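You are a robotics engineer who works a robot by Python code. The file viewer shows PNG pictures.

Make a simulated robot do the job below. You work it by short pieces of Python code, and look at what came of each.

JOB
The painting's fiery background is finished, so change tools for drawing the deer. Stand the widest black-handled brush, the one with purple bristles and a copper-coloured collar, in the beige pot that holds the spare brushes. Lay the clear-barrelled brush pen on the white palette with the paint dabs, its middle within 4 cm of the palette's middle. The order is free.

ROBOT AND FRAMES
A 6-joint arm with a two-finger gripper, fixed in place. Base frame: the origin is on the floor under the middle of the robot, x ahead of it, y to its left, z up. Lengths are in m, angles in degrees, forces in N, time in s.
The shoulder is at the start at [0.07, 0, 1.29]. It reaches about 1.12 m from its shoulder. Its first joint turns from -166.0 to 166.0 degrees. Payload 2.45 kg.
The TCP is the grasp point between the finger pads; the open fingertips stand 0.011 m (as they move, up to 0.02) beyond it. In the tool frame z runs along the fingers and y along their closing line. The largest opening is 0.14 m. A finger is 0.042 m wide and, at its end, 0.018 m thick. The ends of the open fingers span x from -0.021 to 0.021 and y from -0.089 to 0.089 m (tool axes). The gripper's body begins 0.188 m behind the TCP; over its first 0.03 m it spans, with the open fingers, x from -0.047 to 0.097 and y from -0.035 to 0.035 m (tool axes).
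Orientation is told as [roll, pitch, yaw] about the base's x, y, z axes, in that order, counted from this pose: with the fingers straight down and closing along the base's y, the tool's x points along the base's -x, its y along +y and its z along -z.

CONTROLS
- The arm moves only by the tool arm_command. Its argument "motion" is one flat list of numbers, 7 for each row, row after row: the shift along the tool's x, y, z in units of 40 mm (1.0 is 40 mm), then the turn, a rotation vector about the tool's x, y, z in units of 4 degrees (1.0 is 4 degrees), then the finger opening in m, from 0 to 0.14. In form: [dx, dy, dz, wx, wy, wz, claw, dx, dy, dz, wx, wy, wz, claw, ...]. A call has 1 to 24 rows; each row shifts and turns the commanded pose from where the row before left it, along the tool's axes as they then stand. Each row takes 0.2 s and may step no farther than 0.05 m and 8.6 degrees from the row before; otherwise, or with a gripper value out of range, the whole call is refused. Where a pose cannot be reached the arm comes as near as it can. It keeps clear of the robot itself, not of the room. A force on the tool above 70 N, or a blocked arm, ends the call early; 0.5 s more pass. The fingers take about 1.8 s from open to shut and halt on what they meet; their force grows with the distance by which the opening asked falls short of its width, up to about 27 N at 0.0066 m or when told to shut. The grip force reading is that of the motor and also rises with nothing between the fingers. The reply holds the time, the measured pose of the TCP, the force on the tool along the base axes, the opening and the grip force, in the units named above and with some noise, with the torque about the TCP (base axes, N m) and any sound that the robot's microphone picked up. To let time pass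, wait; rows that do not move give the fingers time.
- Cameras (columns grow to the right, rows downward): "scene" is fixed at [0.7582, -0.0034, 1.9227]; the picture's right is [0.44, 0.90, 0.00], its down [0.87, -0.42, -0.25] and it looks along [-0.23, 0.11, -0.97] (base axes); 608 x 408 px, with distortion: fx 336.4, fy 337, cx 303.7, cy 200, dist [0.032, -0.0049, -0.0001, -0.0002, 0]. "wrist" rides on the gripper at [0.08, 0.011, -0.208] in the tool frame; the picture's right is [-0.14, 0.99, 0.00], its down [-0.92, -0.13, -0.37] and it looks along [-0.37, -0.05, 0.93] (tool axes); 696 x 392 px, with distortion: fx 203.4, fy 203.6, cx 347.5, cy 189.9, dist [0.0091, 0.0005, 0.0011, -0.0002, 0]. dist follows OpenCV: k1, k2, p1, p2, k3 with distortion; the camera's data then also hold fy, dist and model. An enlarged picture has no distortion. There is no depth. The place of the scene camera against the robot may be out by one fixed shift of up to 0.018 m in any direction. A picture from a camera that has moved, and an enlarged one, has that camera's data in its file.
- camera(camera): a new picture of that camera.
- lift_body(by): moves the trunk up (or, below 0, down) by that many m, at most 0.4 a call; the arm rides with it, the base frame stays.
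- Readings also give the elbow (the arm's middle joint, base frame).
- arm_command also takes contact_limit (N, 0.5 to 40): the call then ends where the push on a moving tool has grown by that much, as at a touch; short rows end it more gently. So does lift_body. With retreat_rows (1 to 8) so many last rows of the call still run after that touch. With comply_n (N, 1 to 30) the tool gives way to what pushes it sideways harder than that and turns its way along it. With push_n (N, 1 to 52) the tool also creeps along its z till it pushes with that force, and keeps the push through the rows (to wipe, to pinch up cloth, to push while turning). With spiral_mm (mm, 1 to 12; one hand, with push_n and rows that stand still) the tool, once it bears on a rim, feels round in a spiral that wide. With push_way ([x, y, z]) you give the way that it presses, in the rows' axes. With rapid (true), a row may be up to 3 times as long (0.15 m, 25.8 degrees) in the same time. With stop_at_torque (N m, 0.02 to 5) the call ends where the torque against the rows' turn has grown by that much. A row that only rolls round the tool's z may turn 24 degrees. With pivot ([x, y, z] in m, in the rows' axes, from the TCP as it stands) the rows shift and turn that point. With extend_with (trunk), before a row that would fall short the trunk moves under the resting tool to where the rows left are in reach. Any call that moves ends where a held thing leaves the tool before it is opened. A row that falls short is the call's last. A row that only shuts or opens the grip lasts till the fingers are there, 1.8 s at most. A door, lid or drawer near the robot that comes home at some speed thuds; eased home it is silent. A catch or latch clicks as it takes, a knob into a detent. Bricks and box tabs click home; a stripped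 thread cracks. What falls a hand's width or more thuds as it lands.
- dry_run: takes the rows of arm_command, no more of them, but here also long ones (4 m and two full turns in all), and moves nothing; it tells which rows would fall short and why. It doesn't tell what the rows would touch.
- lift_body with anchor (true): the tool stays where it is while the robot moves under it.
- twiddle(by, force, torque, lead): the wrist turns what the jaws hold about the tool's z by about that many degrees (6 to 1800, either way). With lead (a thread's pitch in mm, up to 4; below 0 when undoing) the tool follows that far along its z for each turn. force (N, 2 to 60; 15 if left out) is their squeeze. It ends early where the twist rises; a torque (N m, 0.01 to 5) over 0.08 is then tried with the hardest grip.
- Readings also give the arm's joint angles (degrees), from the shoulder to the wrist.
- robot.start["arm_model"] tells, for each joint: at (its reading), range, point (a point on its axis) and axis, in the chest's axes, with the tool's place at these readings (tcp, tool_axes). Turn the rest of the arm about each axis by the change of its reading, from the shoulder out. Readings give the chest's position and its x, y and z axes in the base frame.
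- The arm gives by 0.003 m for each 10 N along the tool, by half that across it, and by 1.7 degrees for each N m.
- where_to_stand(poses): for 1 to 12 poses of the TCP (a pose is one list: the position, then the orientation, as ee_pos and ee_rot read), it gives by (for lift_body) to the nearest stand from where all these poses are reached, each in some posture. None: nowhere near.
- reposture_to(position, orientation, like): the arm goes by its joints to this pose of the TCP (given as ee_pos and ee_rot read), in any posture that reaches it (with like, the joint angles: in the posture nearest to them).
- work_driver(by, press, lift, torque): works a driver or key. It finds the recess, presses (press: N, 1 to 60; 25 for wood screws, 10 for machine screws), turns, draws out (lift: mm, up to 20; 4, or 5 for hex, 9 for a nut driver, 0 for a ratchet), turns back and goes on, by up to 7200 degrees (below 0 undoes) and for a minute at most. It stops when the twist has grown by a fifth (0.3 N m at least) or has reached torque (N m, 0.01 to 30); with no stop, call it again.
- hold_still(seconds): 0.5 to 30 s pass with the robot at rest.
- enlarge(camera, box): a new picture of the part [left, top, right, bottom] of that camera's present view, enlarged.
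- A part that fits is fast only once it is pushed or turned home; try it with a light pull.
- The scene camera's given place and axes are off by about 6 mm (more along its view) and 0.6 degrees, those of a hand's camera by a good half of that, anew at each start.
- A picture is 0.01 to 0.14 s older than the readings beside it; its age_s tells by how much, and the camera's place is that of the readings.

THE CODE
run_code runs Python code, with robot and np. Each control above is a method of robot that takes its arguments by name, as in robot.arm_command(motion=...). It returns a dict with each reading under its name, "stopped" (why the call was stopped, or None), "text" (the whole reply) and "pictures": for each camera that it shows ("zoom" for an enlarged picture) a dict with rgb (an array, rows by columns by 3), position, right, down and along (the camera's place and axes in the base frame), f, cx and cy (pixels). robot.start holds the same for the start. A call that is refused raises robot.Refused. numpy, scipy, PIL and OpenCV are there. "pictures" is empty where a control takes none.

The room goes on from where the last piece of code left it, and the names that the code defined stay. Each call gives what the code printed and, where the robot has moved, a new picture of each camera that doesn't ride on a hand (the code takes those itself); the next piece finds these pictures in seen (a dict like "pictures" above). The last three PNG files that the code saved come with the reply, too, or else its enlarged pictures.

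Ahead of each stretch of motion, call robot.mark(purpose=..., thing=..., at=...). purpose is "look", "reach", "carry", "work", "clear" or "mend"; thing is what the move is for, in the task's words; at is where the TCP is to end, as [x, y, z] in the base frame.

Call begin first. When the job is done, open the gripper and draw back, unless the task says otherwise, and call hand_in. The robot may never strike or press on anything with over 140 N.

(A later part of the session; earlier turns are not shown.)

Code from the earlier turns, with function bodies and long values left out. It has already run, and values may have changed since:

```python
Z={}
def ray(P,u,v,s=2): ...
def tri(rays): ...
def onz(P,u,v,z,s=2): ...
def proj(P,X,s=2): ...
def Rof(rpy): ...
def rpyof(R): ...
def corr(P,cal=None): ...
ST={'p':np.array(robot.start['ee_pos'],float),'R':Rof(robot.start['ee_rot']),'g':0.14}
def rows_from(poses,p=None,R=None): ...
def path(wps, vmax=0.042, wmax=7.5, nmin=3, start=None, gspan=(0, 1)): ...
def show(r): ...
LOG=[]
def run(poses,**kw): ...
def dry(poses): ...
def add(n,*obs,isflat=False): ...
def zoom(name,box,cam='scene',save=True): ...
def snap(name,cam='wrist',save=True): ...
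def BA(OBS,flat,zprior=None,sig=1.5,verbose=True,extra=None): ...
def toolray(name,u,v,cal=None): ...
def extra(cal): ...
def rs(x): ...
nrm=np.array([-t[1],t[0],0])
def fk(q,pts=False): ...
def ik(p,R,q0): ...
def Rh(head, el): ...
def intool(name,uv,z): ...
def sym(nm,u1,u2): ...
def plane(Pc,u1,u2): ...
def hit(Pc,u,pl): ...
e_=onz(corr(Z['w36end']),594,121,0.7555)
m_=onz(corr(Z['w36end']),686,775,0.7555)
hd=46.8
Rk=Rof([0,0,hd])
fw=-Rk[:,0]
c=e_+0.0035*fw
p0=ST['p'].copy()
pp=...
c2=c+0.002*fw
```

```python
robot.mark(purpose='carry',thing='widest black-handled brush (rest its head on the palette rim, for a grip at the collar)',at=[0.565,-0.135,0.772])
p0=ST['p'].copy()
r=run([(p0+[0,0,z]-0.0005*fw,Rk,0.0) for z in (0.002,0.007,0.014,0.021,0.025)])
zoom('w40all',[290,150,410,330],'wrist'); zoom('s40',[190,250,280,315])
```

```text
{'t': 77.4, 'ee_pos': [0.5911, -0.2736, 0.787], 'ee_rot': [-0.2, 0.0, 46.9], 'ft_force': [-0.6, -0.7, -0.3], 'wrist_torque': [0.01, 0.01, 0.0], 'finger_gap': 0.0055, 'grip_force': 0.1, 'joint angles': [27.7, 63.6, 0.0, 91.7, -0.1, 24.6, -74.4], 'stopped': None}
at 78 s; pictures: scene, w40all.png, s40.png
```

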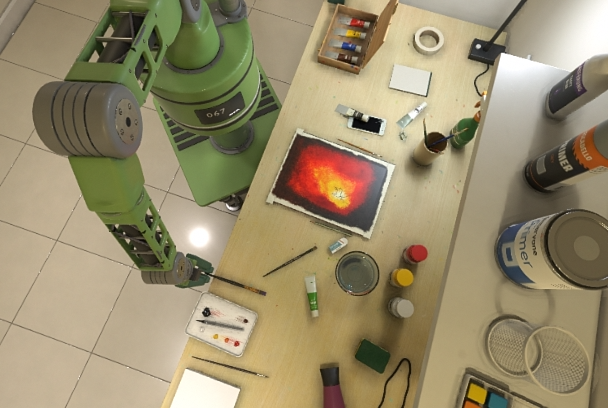

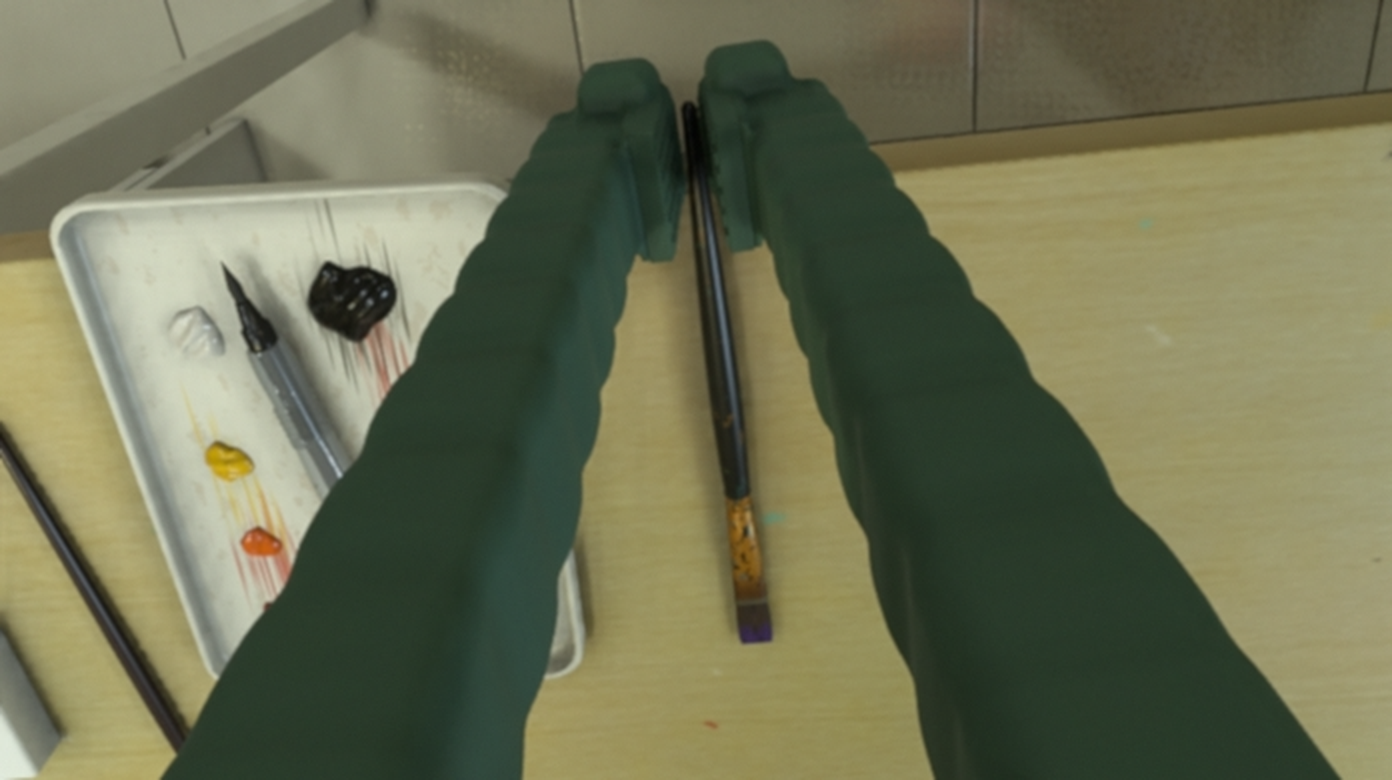

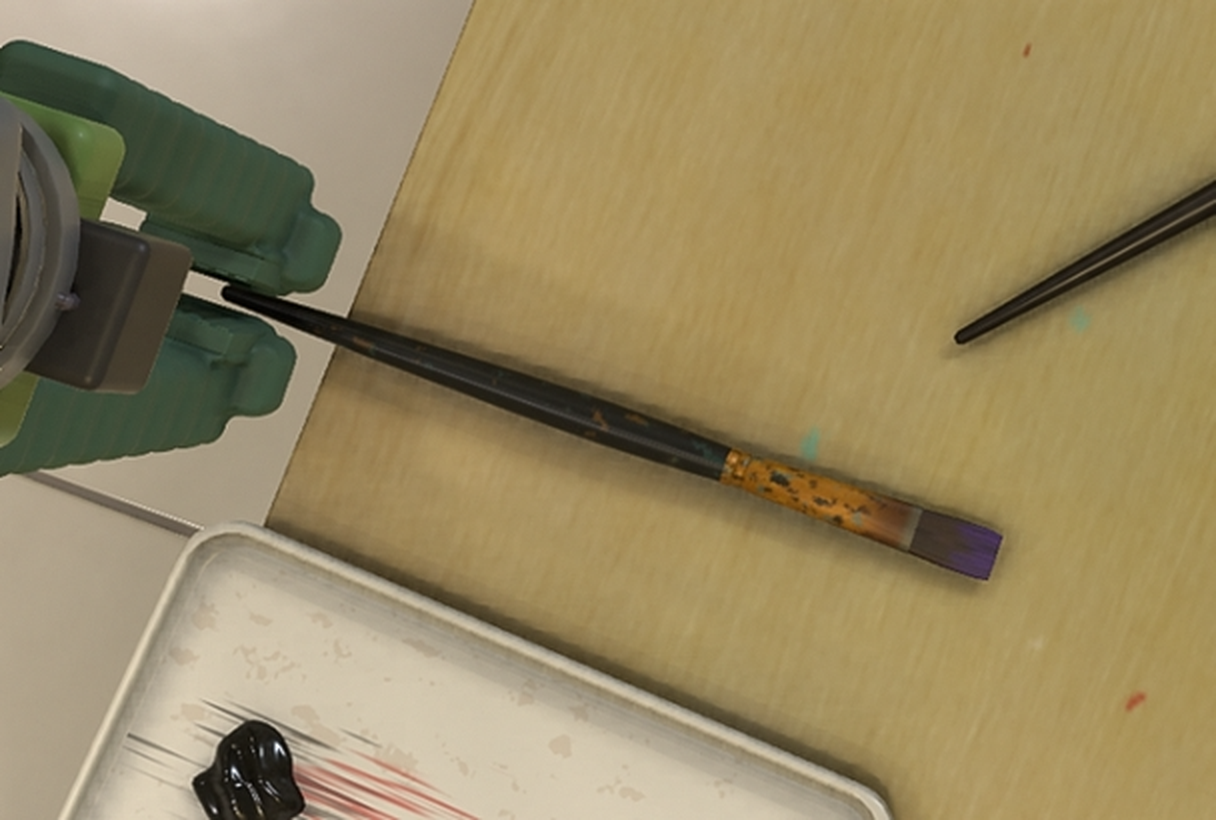

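```python
print(LOG[-1]['text'])
zoom('w41br',[305,120,405,225],'wrist')
print(robot.camera(camera='wrist')['text'])
for r_ in LOG[-40:]: print(r_['t'],r_['finger_gap'],r_['grip_force'],r_['ee_pos'][2],(r_['stopped'] or '')[:50])
```

```text
t: 77.4
ee_pos: [0.5911, -0.2736, 0.787]
ee_rot: [-0.2, 0.0, 46.9]
ft_force: [-0.6, -0.7, -0.3]
wrist_torque: [0.01, 0.01, 0.0]
finger_gap: 0.0055
grip_force: 0.1
joint angles: [27.7, 63.6, 0.0, 91.7, -0.1, 24.6, -74.4]
elbow: [0.4148, -0.1817, 1.4417]
joints allow a turn about the tool's z of: [240.0, -100.0]
trunk travel left (down, up): [-0.1, 0.13]
chest position: [0.0405, -0.0002, 1.2895]
chest axes: [[1.0, 0.0, -0.0001], [0.0, 1.0, 0.0], [0.0001, 0.0, 1.0]]
taken
12.6 0.0239 0.1 0.7746 
15.1 0.0239 0.1 0.7868 
16.9 0.0239 0.0 0.7701 stopped in row 4: the force on the tool changed by
18.2 0.0038 24.0 0.7704 
19.2 0.0 25.6 0.7778 stopped in row 3: the held thing left the tool; th
20.2 0.016 0.1 0.7796 
21.7 0.0041 0.4 0.7716 
23.7 0.0041 1.0 0.7726 
26.5 0.0041 0.1 0.7973 
28.5 0.0041 0.0 0.7813 stopped in row 7: the force on the tool changed by
31.0 0.0041 0.1 0.7795 
32.7 0.0041 0.0 0.7886 
34.5 0.0041 0.1 0.7787 stopped in row 7: the force on the tool changed by
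36.0 0.0041 0.3 0.7788 
37.6 0.0041 0.1 0.7788 
38.7 0.0041 0.3 0.7785 
40.3 0.0041 0.2 0.7874 
42.1 0.0041 0.0 0.7738 stopped in row 7: the force on the tool changed by
46.2 0.0159 0.1 0.7882 
47.4 0.0159 0.0 0.7739 
48.8 0.0159 0.3 0.7698 
49.6 0.0084 4.2 0.7703 
50.8 0.0062 0.2 0.7804 stopped in row 4: the held thing left the tool; th
51.6 0.0149 0.0 0.7801 
52.8 0.0149 0.0 0.7707 
55.3 0.0079 15.8 0.7714 
56.7 0.007 13.0 0.7734 
59.2 0.0109 0.1 0.7755 stopped in row 11: the held thing left the tool; t
61.2 0.015 0.0 0.7693 stopped in row 7: the force on the tool changed by
62.6 0.009 1.8 0.7723 
63.9 0.0101 3.3 0.7712 stopped in row 5: the held thing left the tool; th
65.5 0.008 0.0 0.7748 stopped in row 6: the held thing left the tool; th
66.8 0.0162 0.0 0.7764 
68.3 0.0162 0.2 0.7705 stopped in row 5: the force on the tool changed by
69.7 0.0094 11.4 0.7711 
71.7 0.0084 0.0 0.7736 stopped in row 8: the held thing left the tool; th
73.6 0.0183 0.1 0.7759 
74.8 0.0183 0.1 0.7604 
76.1 0.0028 23.6 0.7609 
77.4 0.0055 0.1 0.787
at 78 s; pictures: w41br.png
```

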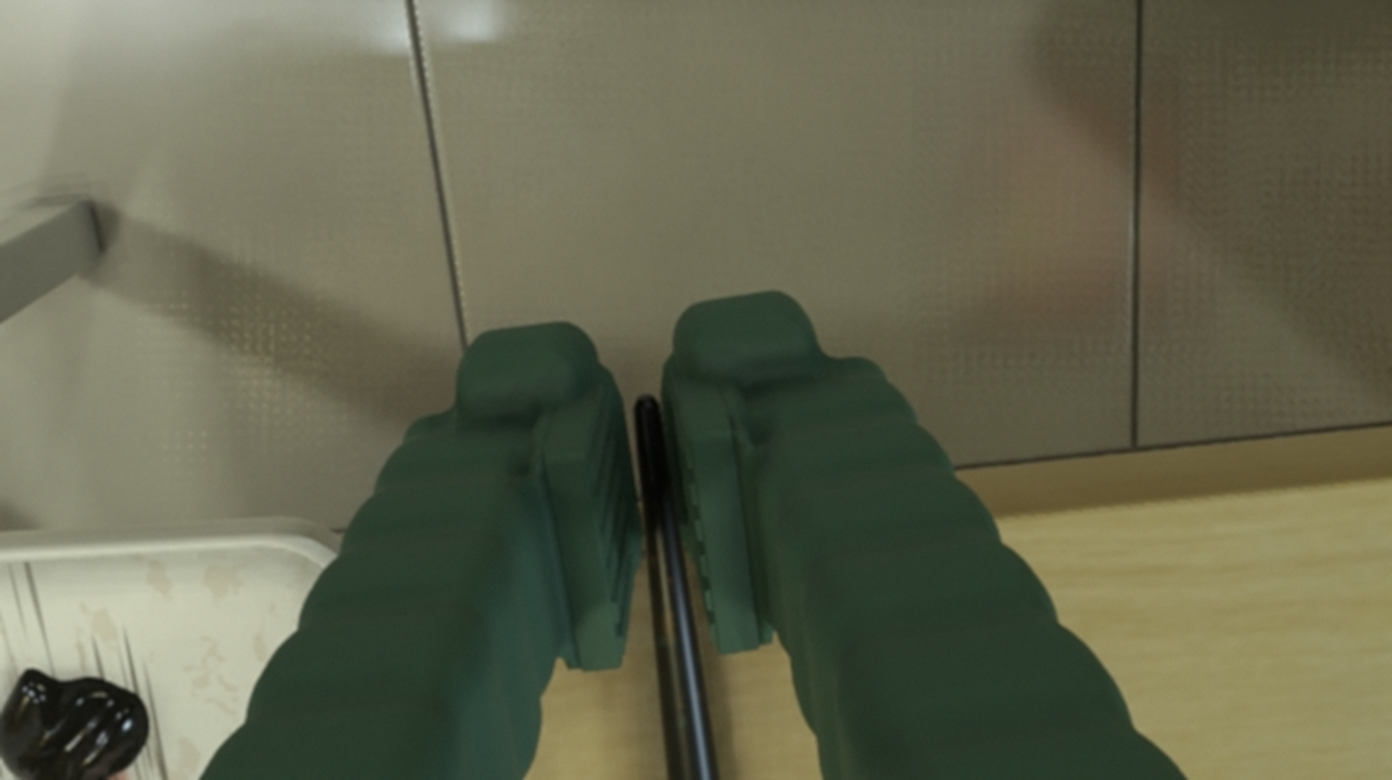

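```python
x,err=tri([ray(corr(Z['s40']),222,291),ray(corr(Z['w41br']),646,395)]); print(x,err,x@nrm)
for z in (0.7555,0.7585): print(z,*intool('w41br',(646,395),z),*intool('w41br',(692,740),z))
S=corr(Z['s40']); a=onz(S,222,291,0.7585); f_=onz(S,725,466,0.755); t_=onz(S,997,556,0.752); print(a,f_,t_,a@nrm,np.degrees(np.arctan2(*(t_-a)[1::-1])))
```

```text
[ 0.5858 -0.2776  0.7559] [np.float64(0.0003541412279681697), np.float64(0.00035414122796823656)] 0.21696212242064272
0.7555 [ 0.5856 -0.2773  0.7555] [0.0064 0.0016 0.0315] [ 0.6317 -0.2296  0.7555] [-0.0599  0.0005  0.0315]
0.7585 [ 0.5849 -0.2779  0.7585] [0.0074 0.0017 0.0285] [ 0.6304 -0.2308  0.7585] [-0.0581  0.0007  0.0285]
[ 0.5865 -0.2772  0.7585] [ 0.6851 -0.1772  0.755 ] [ 0.7368 -0.1233  0.752 ] 0.21769763065977127 45.67929947577803
at 78 s; pictures: none, as the robot has not moved
```

```python
hd=45.8; Rk=Rof([0,0,hd]); fw=-Rk[:,0]
e_=np.array([0.5857,-0.2776,0.757]); c=e_+0.005*fw
robot.mark(purpose='mend',thing='widest black-handled brush (take the overhanging end again)',at=[float(c[0]),float(c[1]),0.764])
p0=ST['p'].copy()
r=run([(p0,Rk,0.016)]+[(np.array([c[0],c[1],z]),Rk,0.016) for z in (0.781,0.776,0.771,0.767,0.764)],contact_limit=2.5)
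zoom('w42br',[305,120,405,225],'wrist')
if not r['stopped']:
    robot.mark(purpose='work',thing='widest black-handled brush (pull more of its handle over the edge)',at=[float(x) for x in ST['p']-0.047*fw])
    p0=ST['p'].copy()
    r=run([(p0,Rk,0.0)]+[(p0-0.047*f*fw,Rk,0.0) for f in (0.18,0.52,0.85,1.0)]+[(p0-0.047*fw,Rk,0.0),(p0-0.047*fw,Rk,0.02)])
    zoom('w43all',[290,150,410,330],'wrist'); zoom('s43',[180,245,270,315])
```

```text
{'t': 79.3, 'ee_pos': [0.5892, -0.2745, 0.7636], 'ee_rot': [-0.2, 0.1, 45.9], 'ft_force': [-1.1, 0.1, 0.1], 'wrist_torque': [-0.02, 0.0, 0.03], 'finger_gap': 0.0156, 'grip_force': 0.1, 'joint angles': [27.8, 66.4, 0.0, 90.0, -0.1, 23.4, -73.5], 'stopped': None}
{'t': 82.0, 'ee_pos': [0.5581, -0.3074, 0.7646], 'ee_rot': [-0.3, -0.2, 46.0], 'ft_force': [-0.8, 0.9, -0.5], 'wrist_torque': [0.02, -0.02, 0.01], 'finger_gap': 0.0197, 'grip_force': 0.1, 'joint angles': [32.3, 65.6, 0.0, 92.6, 0.3, 21.6, -78.5], 'stopped': None}
['mean force: [0.02, -0.16, -0.1]']
at 82 s; pictures: scene, w42br.png, w43all.png, s43.png
```

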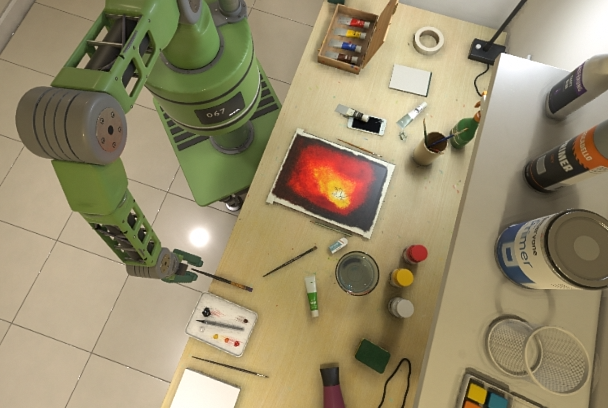

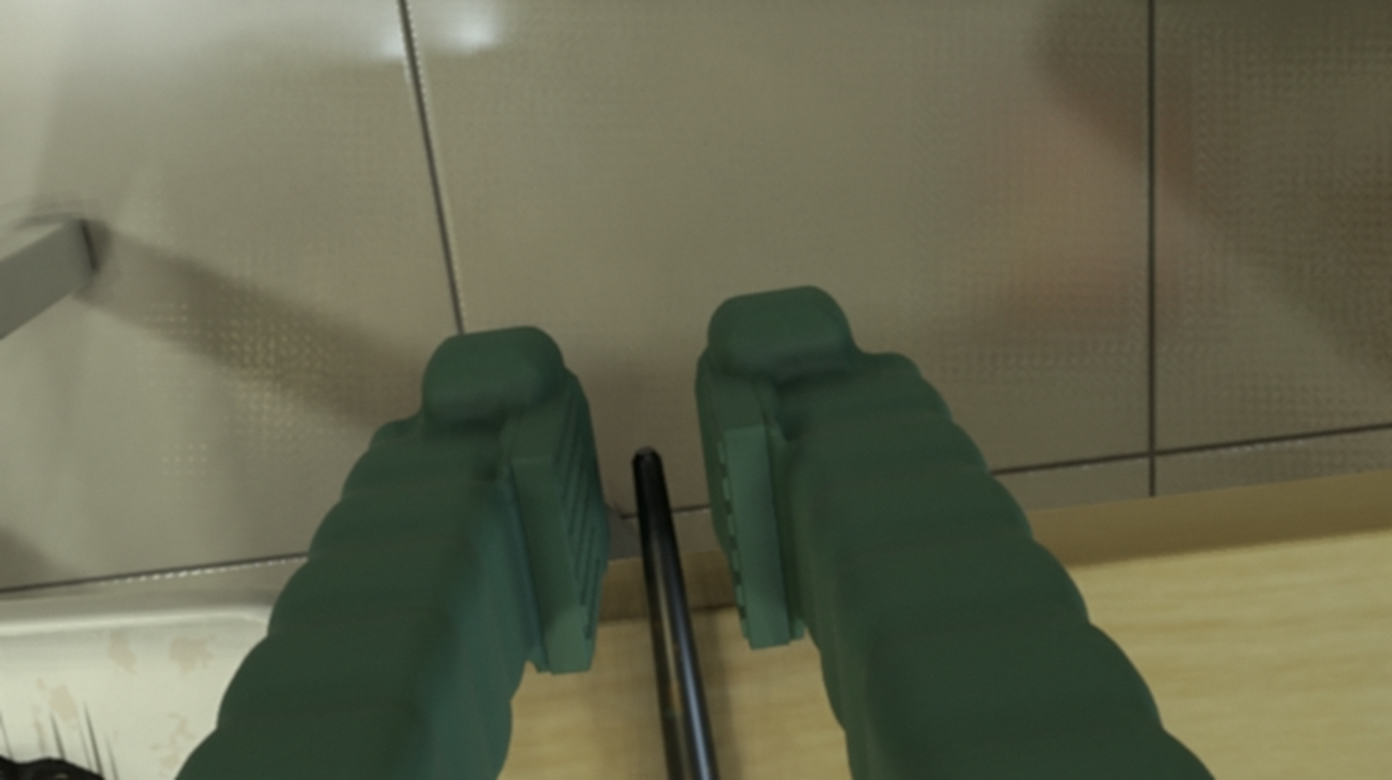

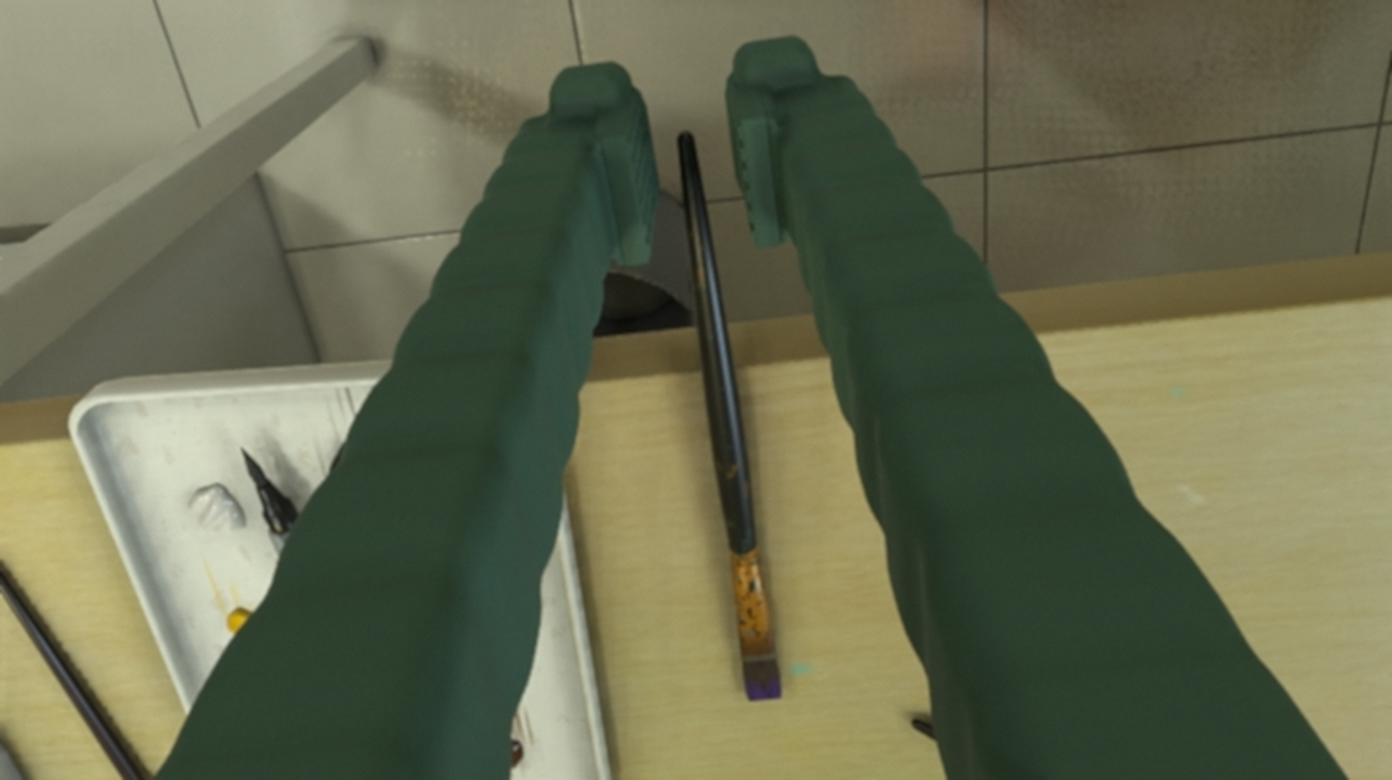

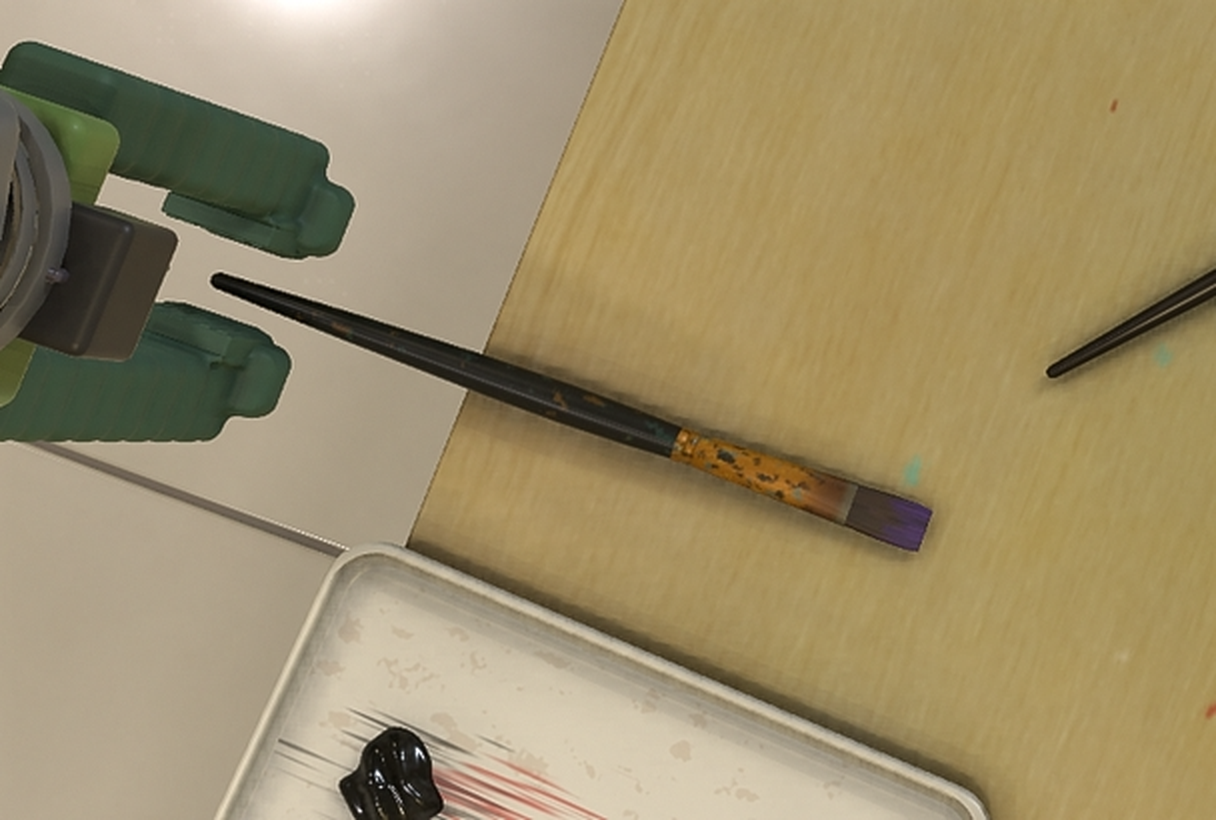

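```python
for n,u,z in [('end',(686,131),0.758),('p',(716,350),0.756),('fer',(744,553),0.757)]:
    x,t_=intool('w43all',u,z); print(n,x,t_,round(x@nrm,4))
p0=ST['p'].copy(); tgt=p0+0.047*fw+[0,0,-0.0015]
robot.mark(purpose='reach',thing='widest black-handled brush (thick part of the overhanging handle)',at=[float(x) for x in tgt])
r=run([(p0+(tgt-p0)*f,Rk,0.02) for f in (0.15,0.45,0.75,0.93,1.0)])
zoom('w44br',[305,120,405,225],'wrist')
```

```text
end [ 0.5534 -0.3116  0.758 ] [0.0063 0.0004 0.0066] 0.17
p [ 0.6016 -0.2637  0.756 ] [-0.0616 -0.0009  0.0088] 0.2379
fer [ 0.6555 -0.2098  0.757 ] [-0.1378 -0.0022  0.0081] 0.3142
{'t': 83.5, 'ee_pos': [0.5897, -0.2738, 0.7615], 'ee_rot': [-0.3, -0.1, 46.0], 'ft_force': [0.1, 0.4, -0.3], 'wrist_torque': [-0.06, -0.01, 0.0], 'finger_gap': 0.0197, 'grip_force': 0.0, 'joint angles': [27.8, 66.5, 0.0, 90.3, 0.2, 23.0, -73.9], 'stopped': None}
at 83 s; pictures: scene, w44br.png
```

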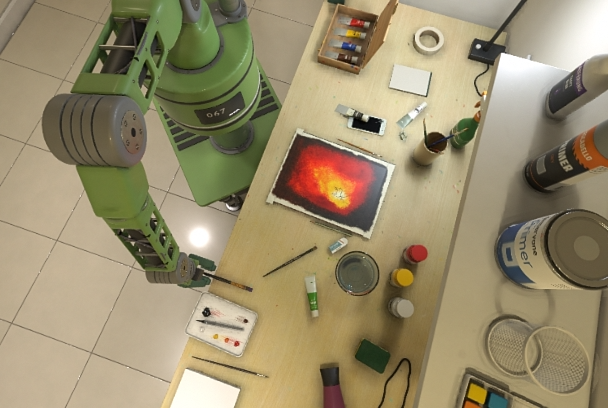

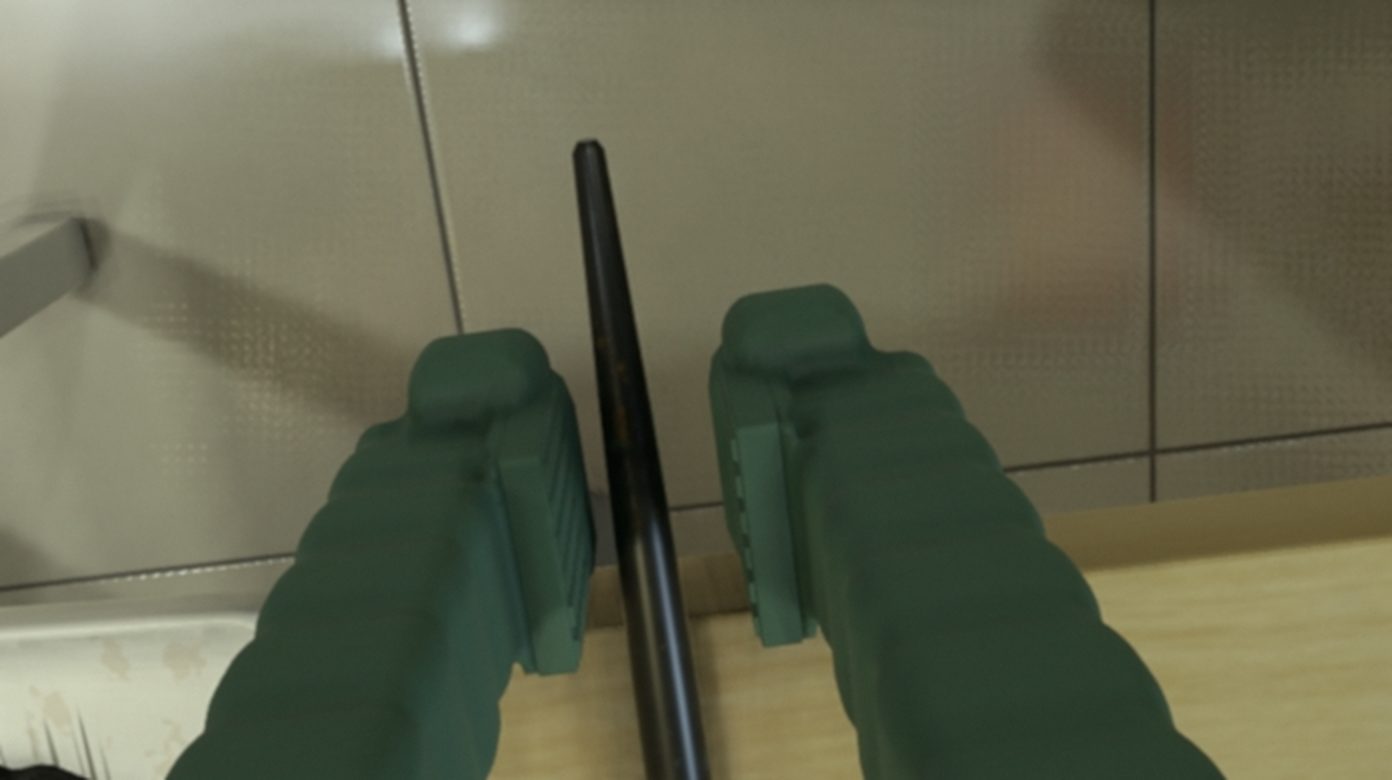

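```python
print(intool('w44br',(642,520),0.7565))
p1=ST['p']-0.0018*Rk[:,1]
r=run([(p1,Rk,0.015),(p1,Rk,0.0)])
zoom('w45all',[290,100,410,330],'wrist')
if r['finger_gap']>0.004:
    robot.mark(purpose='carry',thing='widest black-handled brush (rest its head on the palette rim, for a grip at the collar)',at=[0.60,-0.16,0.772])
    r=run([(p1+[0,0,z]-0.0005*fw,Rk,0.0) for z in (0.002,0.007,0.014,0.021,0.026)])
    zoom('w46all',[290,100,410,330],'wrist'); zoom('s46',[180,245,270,315])
```

```text
(array([ 0.594 , -0.2711,  0.7565]), array([-0.0049, -0.0012,  0.005 ]))
{'t': 84.7, 'ee_pos': [0.5896, -0.2754, 0.762], 'ee_rot': [-0.3, -0.1, 46.0], 'ft_force': [1.1, 0.1, 0.0], 'wrist_torque': [-0.03, 0.03, 0.02], 'finger_gap': 0.0068, 'grip_force': 26.5, 'joint angles': [27.9, 66.5, 0.0, 89.9, 0.2, 23.3, -74.0], 'stopped': None}
{'t': 86.2, 'ee_pos': [0.5906, -0.2754, 0.7881], 'ee_rot': [-0.3, -0.1, 46.0], 'ft_force': [-0.5, 0.9, -0.2], 'wrist_torque': [0.01, -0.01, 0.02], 'finger_gap': 0.0068, 'grip_force': 26.4, 'joint angles': [27.9, 63.5, 0.0, 91.6, 0.2, 24.7, -74.0], 'stopped': None}
at 86 s; pictures: scene, w45all.png, w46all.png, s46.png
```

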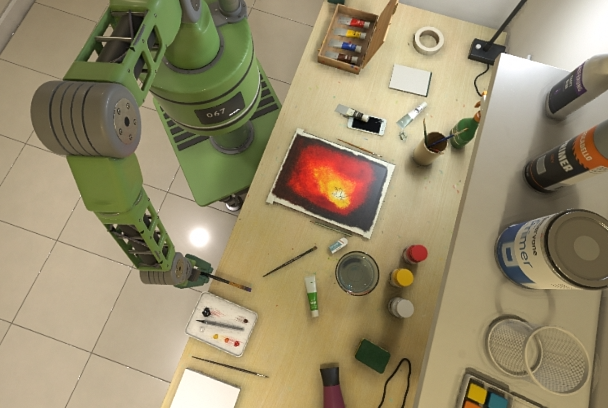

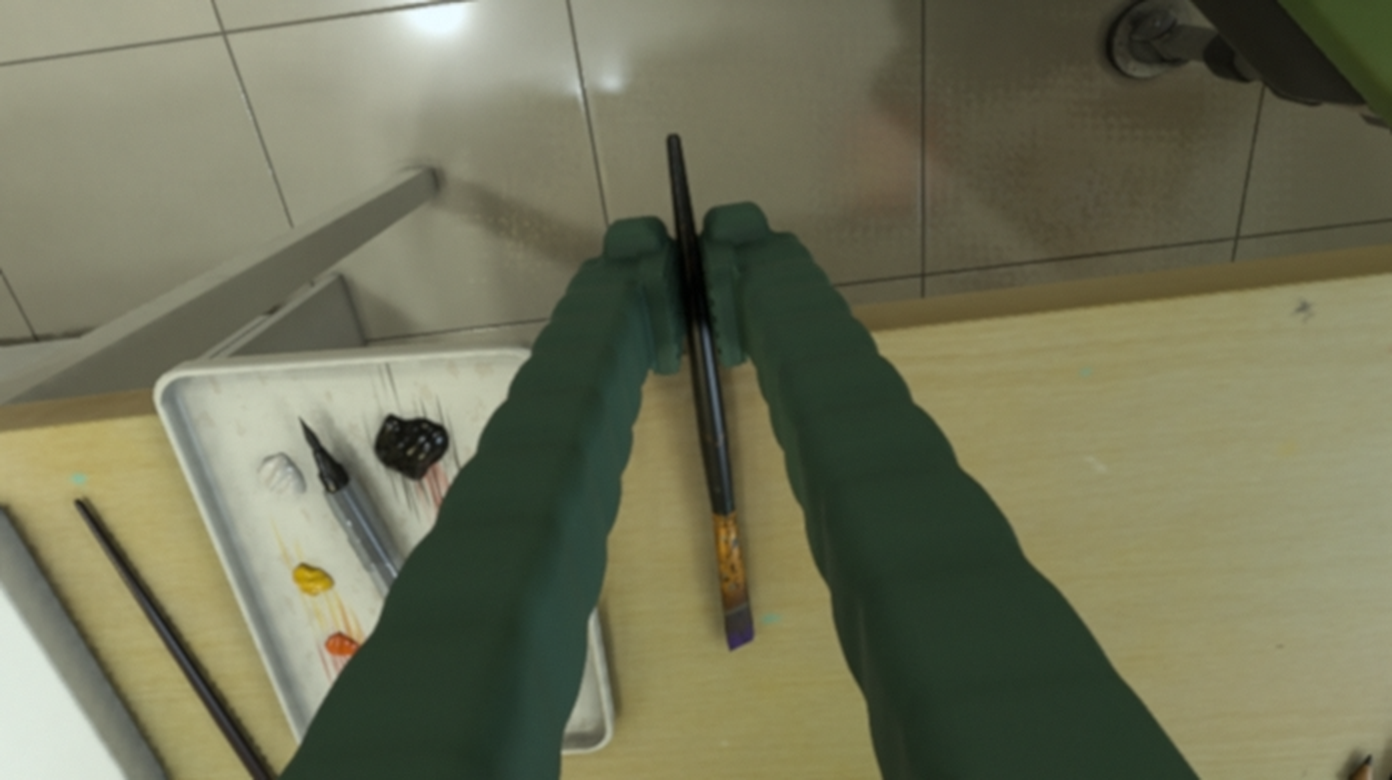

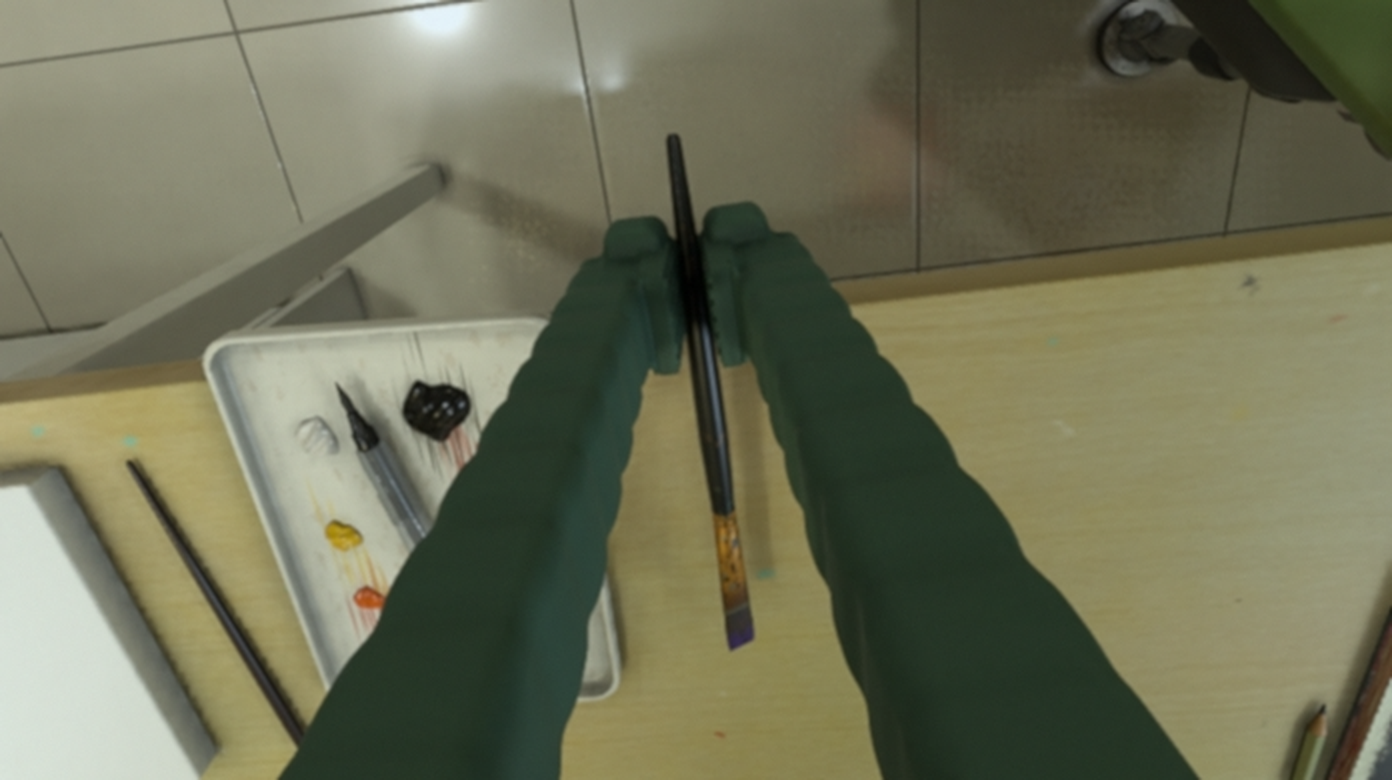

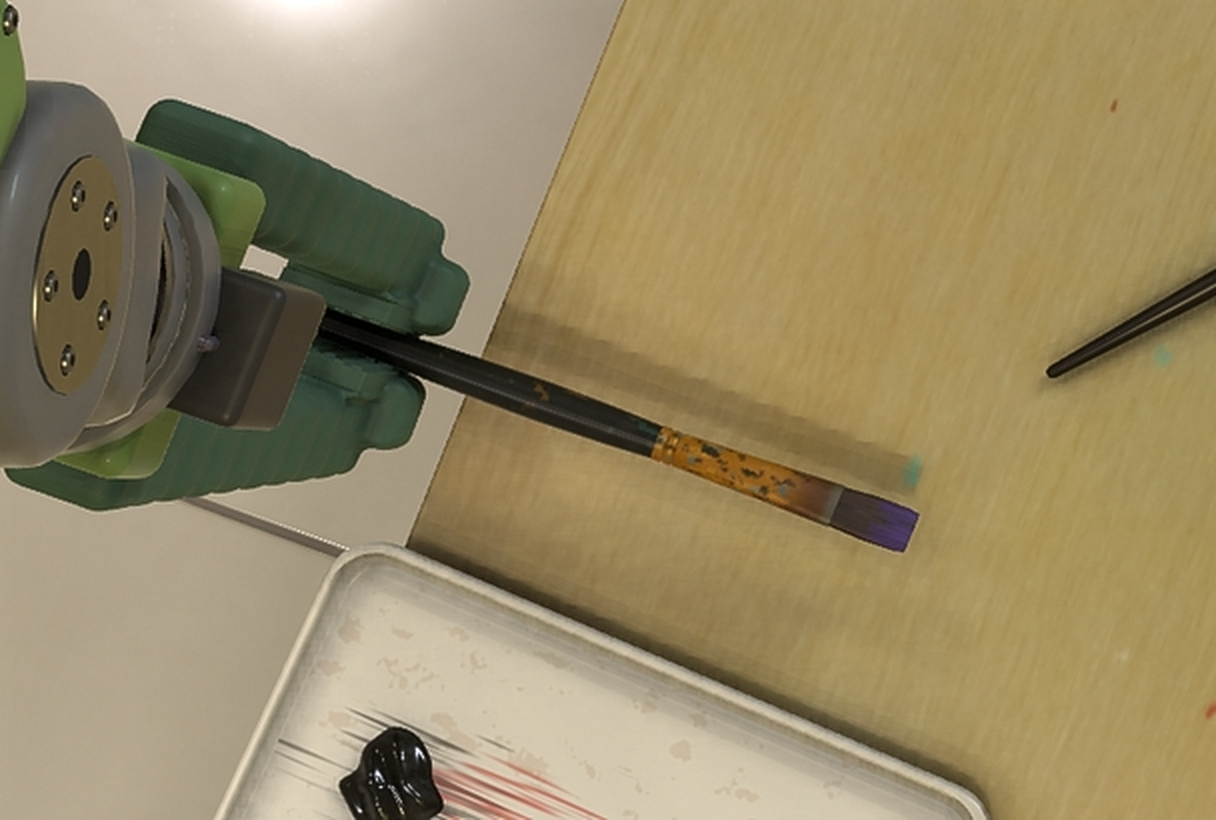

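```python
hs=-38; Rs=Rof([0,0,hs]); fs=-Rs[:,0]
cross=np.array([0.705,-0.240,0]); sd=cross-0.133*fs
pp=path([([0.592,-0.255,0.802],Rof([0,0,36]),0.0),([0.597,-0.20,0.808],Rof([0,0,-5]),0.0),([sd[0],sd[1]-0.003,0.797],Rof([0,0,hs+2]),0.0),([sd[0],sd[1],0.783],Rs,0.0)],vmax=0.03,wmax=7)
print(len(pp)); dry(pp)
robot.mark(purpose='carry',thing='widest black-handled brush (rest its head on the palette rim, for a grip at the collar)',at=[float(sd[0]),float(sd[1]),0.7735])
r=run(pp)
zoom('w47all',[290,100,410,330],'wrist'); zoom('s47',[180,245,270,335])
```

```text
13
every row is in reach
{'t': 89.2, 'ee_pos': [0.6002, -0.1588, 0.7831], 'ee_rot': [0.0, -0.2, -37.7], 'ft_force': [-0.6, -0.2, -0.1], 'wrist_torque': [0.01, -0.04, -0.03], 'finger_gap': 0.0068, 'grip_force': 26.1, 'joint angles': [16.6, 61.8, 0.0, 98.3, -0.2, 19.9, 21.3], 'stopped': None}
at 89 s; pictures: scene, w47all.png, s47.png
```

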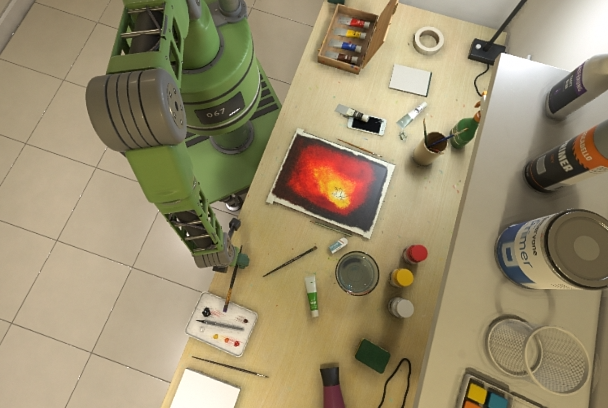

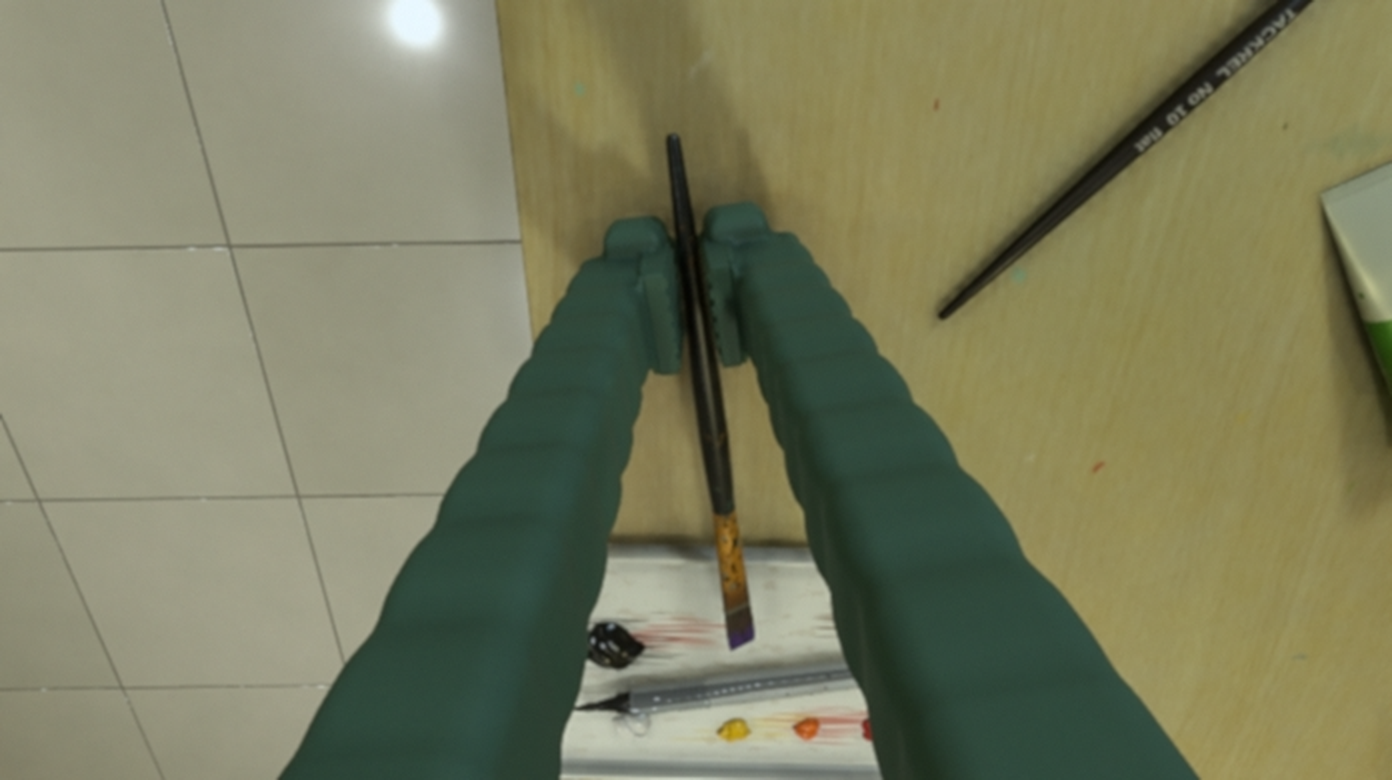

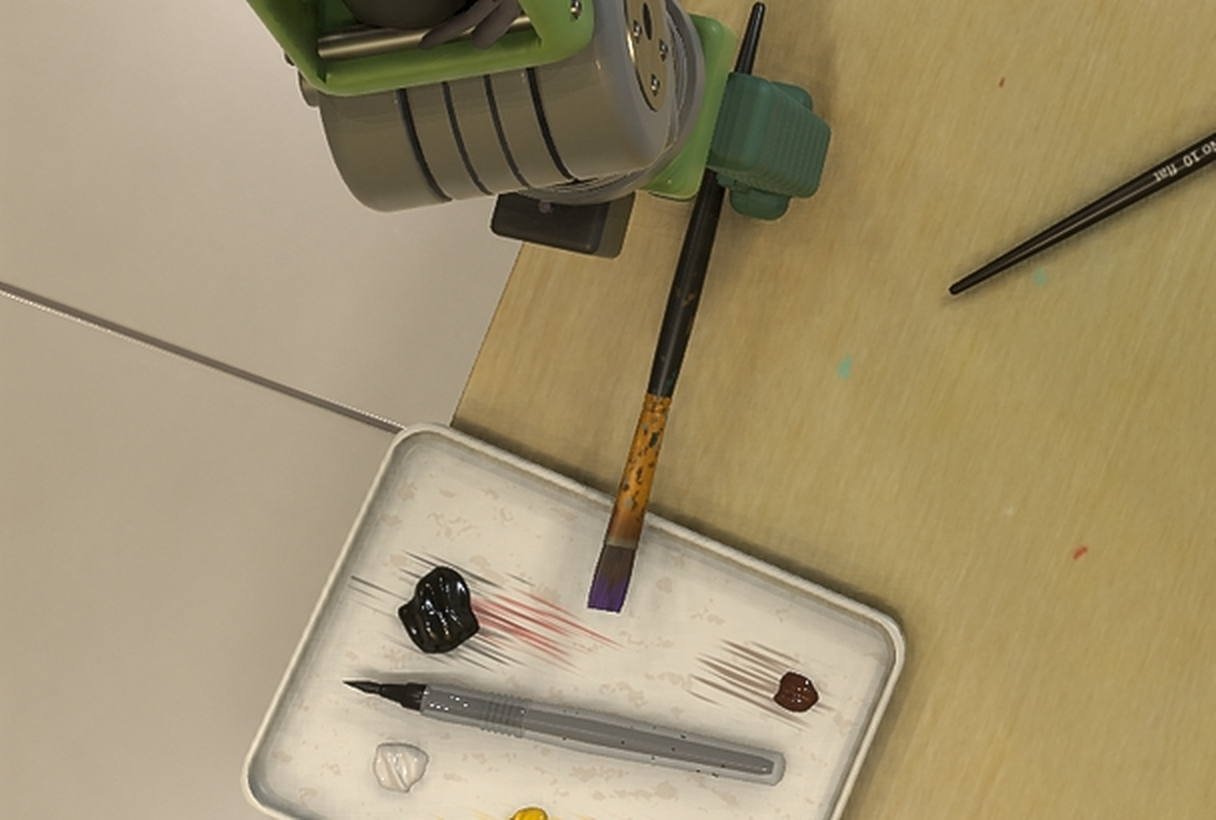

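```python
sd2=sd-0.002*fs
r=run([(np.array([sd2[0],sd2[1],z]),Rs,0.0) for z in (0.779,0.776,0.774,0.7725)],contact_limit=2)
zoom('w48all',[290,100,410,330],'wrist')
ST['R']=Rs
r=run([(ST['p'],ST['R'],0.018)])
zoom('w49all',[290,100,410,330],'wrist'); zoom('s49',[180,245,270,335])
```

```text
{'t': 90.3, 'ee_pos': [0.5986, -0.1565, 0.7723], 'ee_rot': [-0.1, -0.2, -37.8], 'ft_force': [0.2, -0.5, -0.5], 'wrist_torque': [-0.02, 0.01, 0.0], 'finger_gap': 0.0068, 'grip_force': 26.3, 'joint angles': [16.3, 63.1, 0.0, 98.0, -0.4, 18.8, 21.8], 'stopped': None}
{'t': 91.3, 'ee_pos': [0.6001, -0.1553, 0.7726], 'ee_rot': [-0.1, -0.1, -38.2], 'ft_force': [0.0, 0.5, -0.2], 'wrist_torque': [-0.03, 0.0, -0.03], 'finger_gap': 0.0178, 'grip_force': 0.0, 'joint angles': [16.4, 63.1, 0.0, 97.8, -0.2, 19.0, 22.0], 'stopped': None}
['mean force: [-0.14, -0.15, -0.09]']
at 91 s; pictures: scene, w48all.png, w49all.png, s49.png
```

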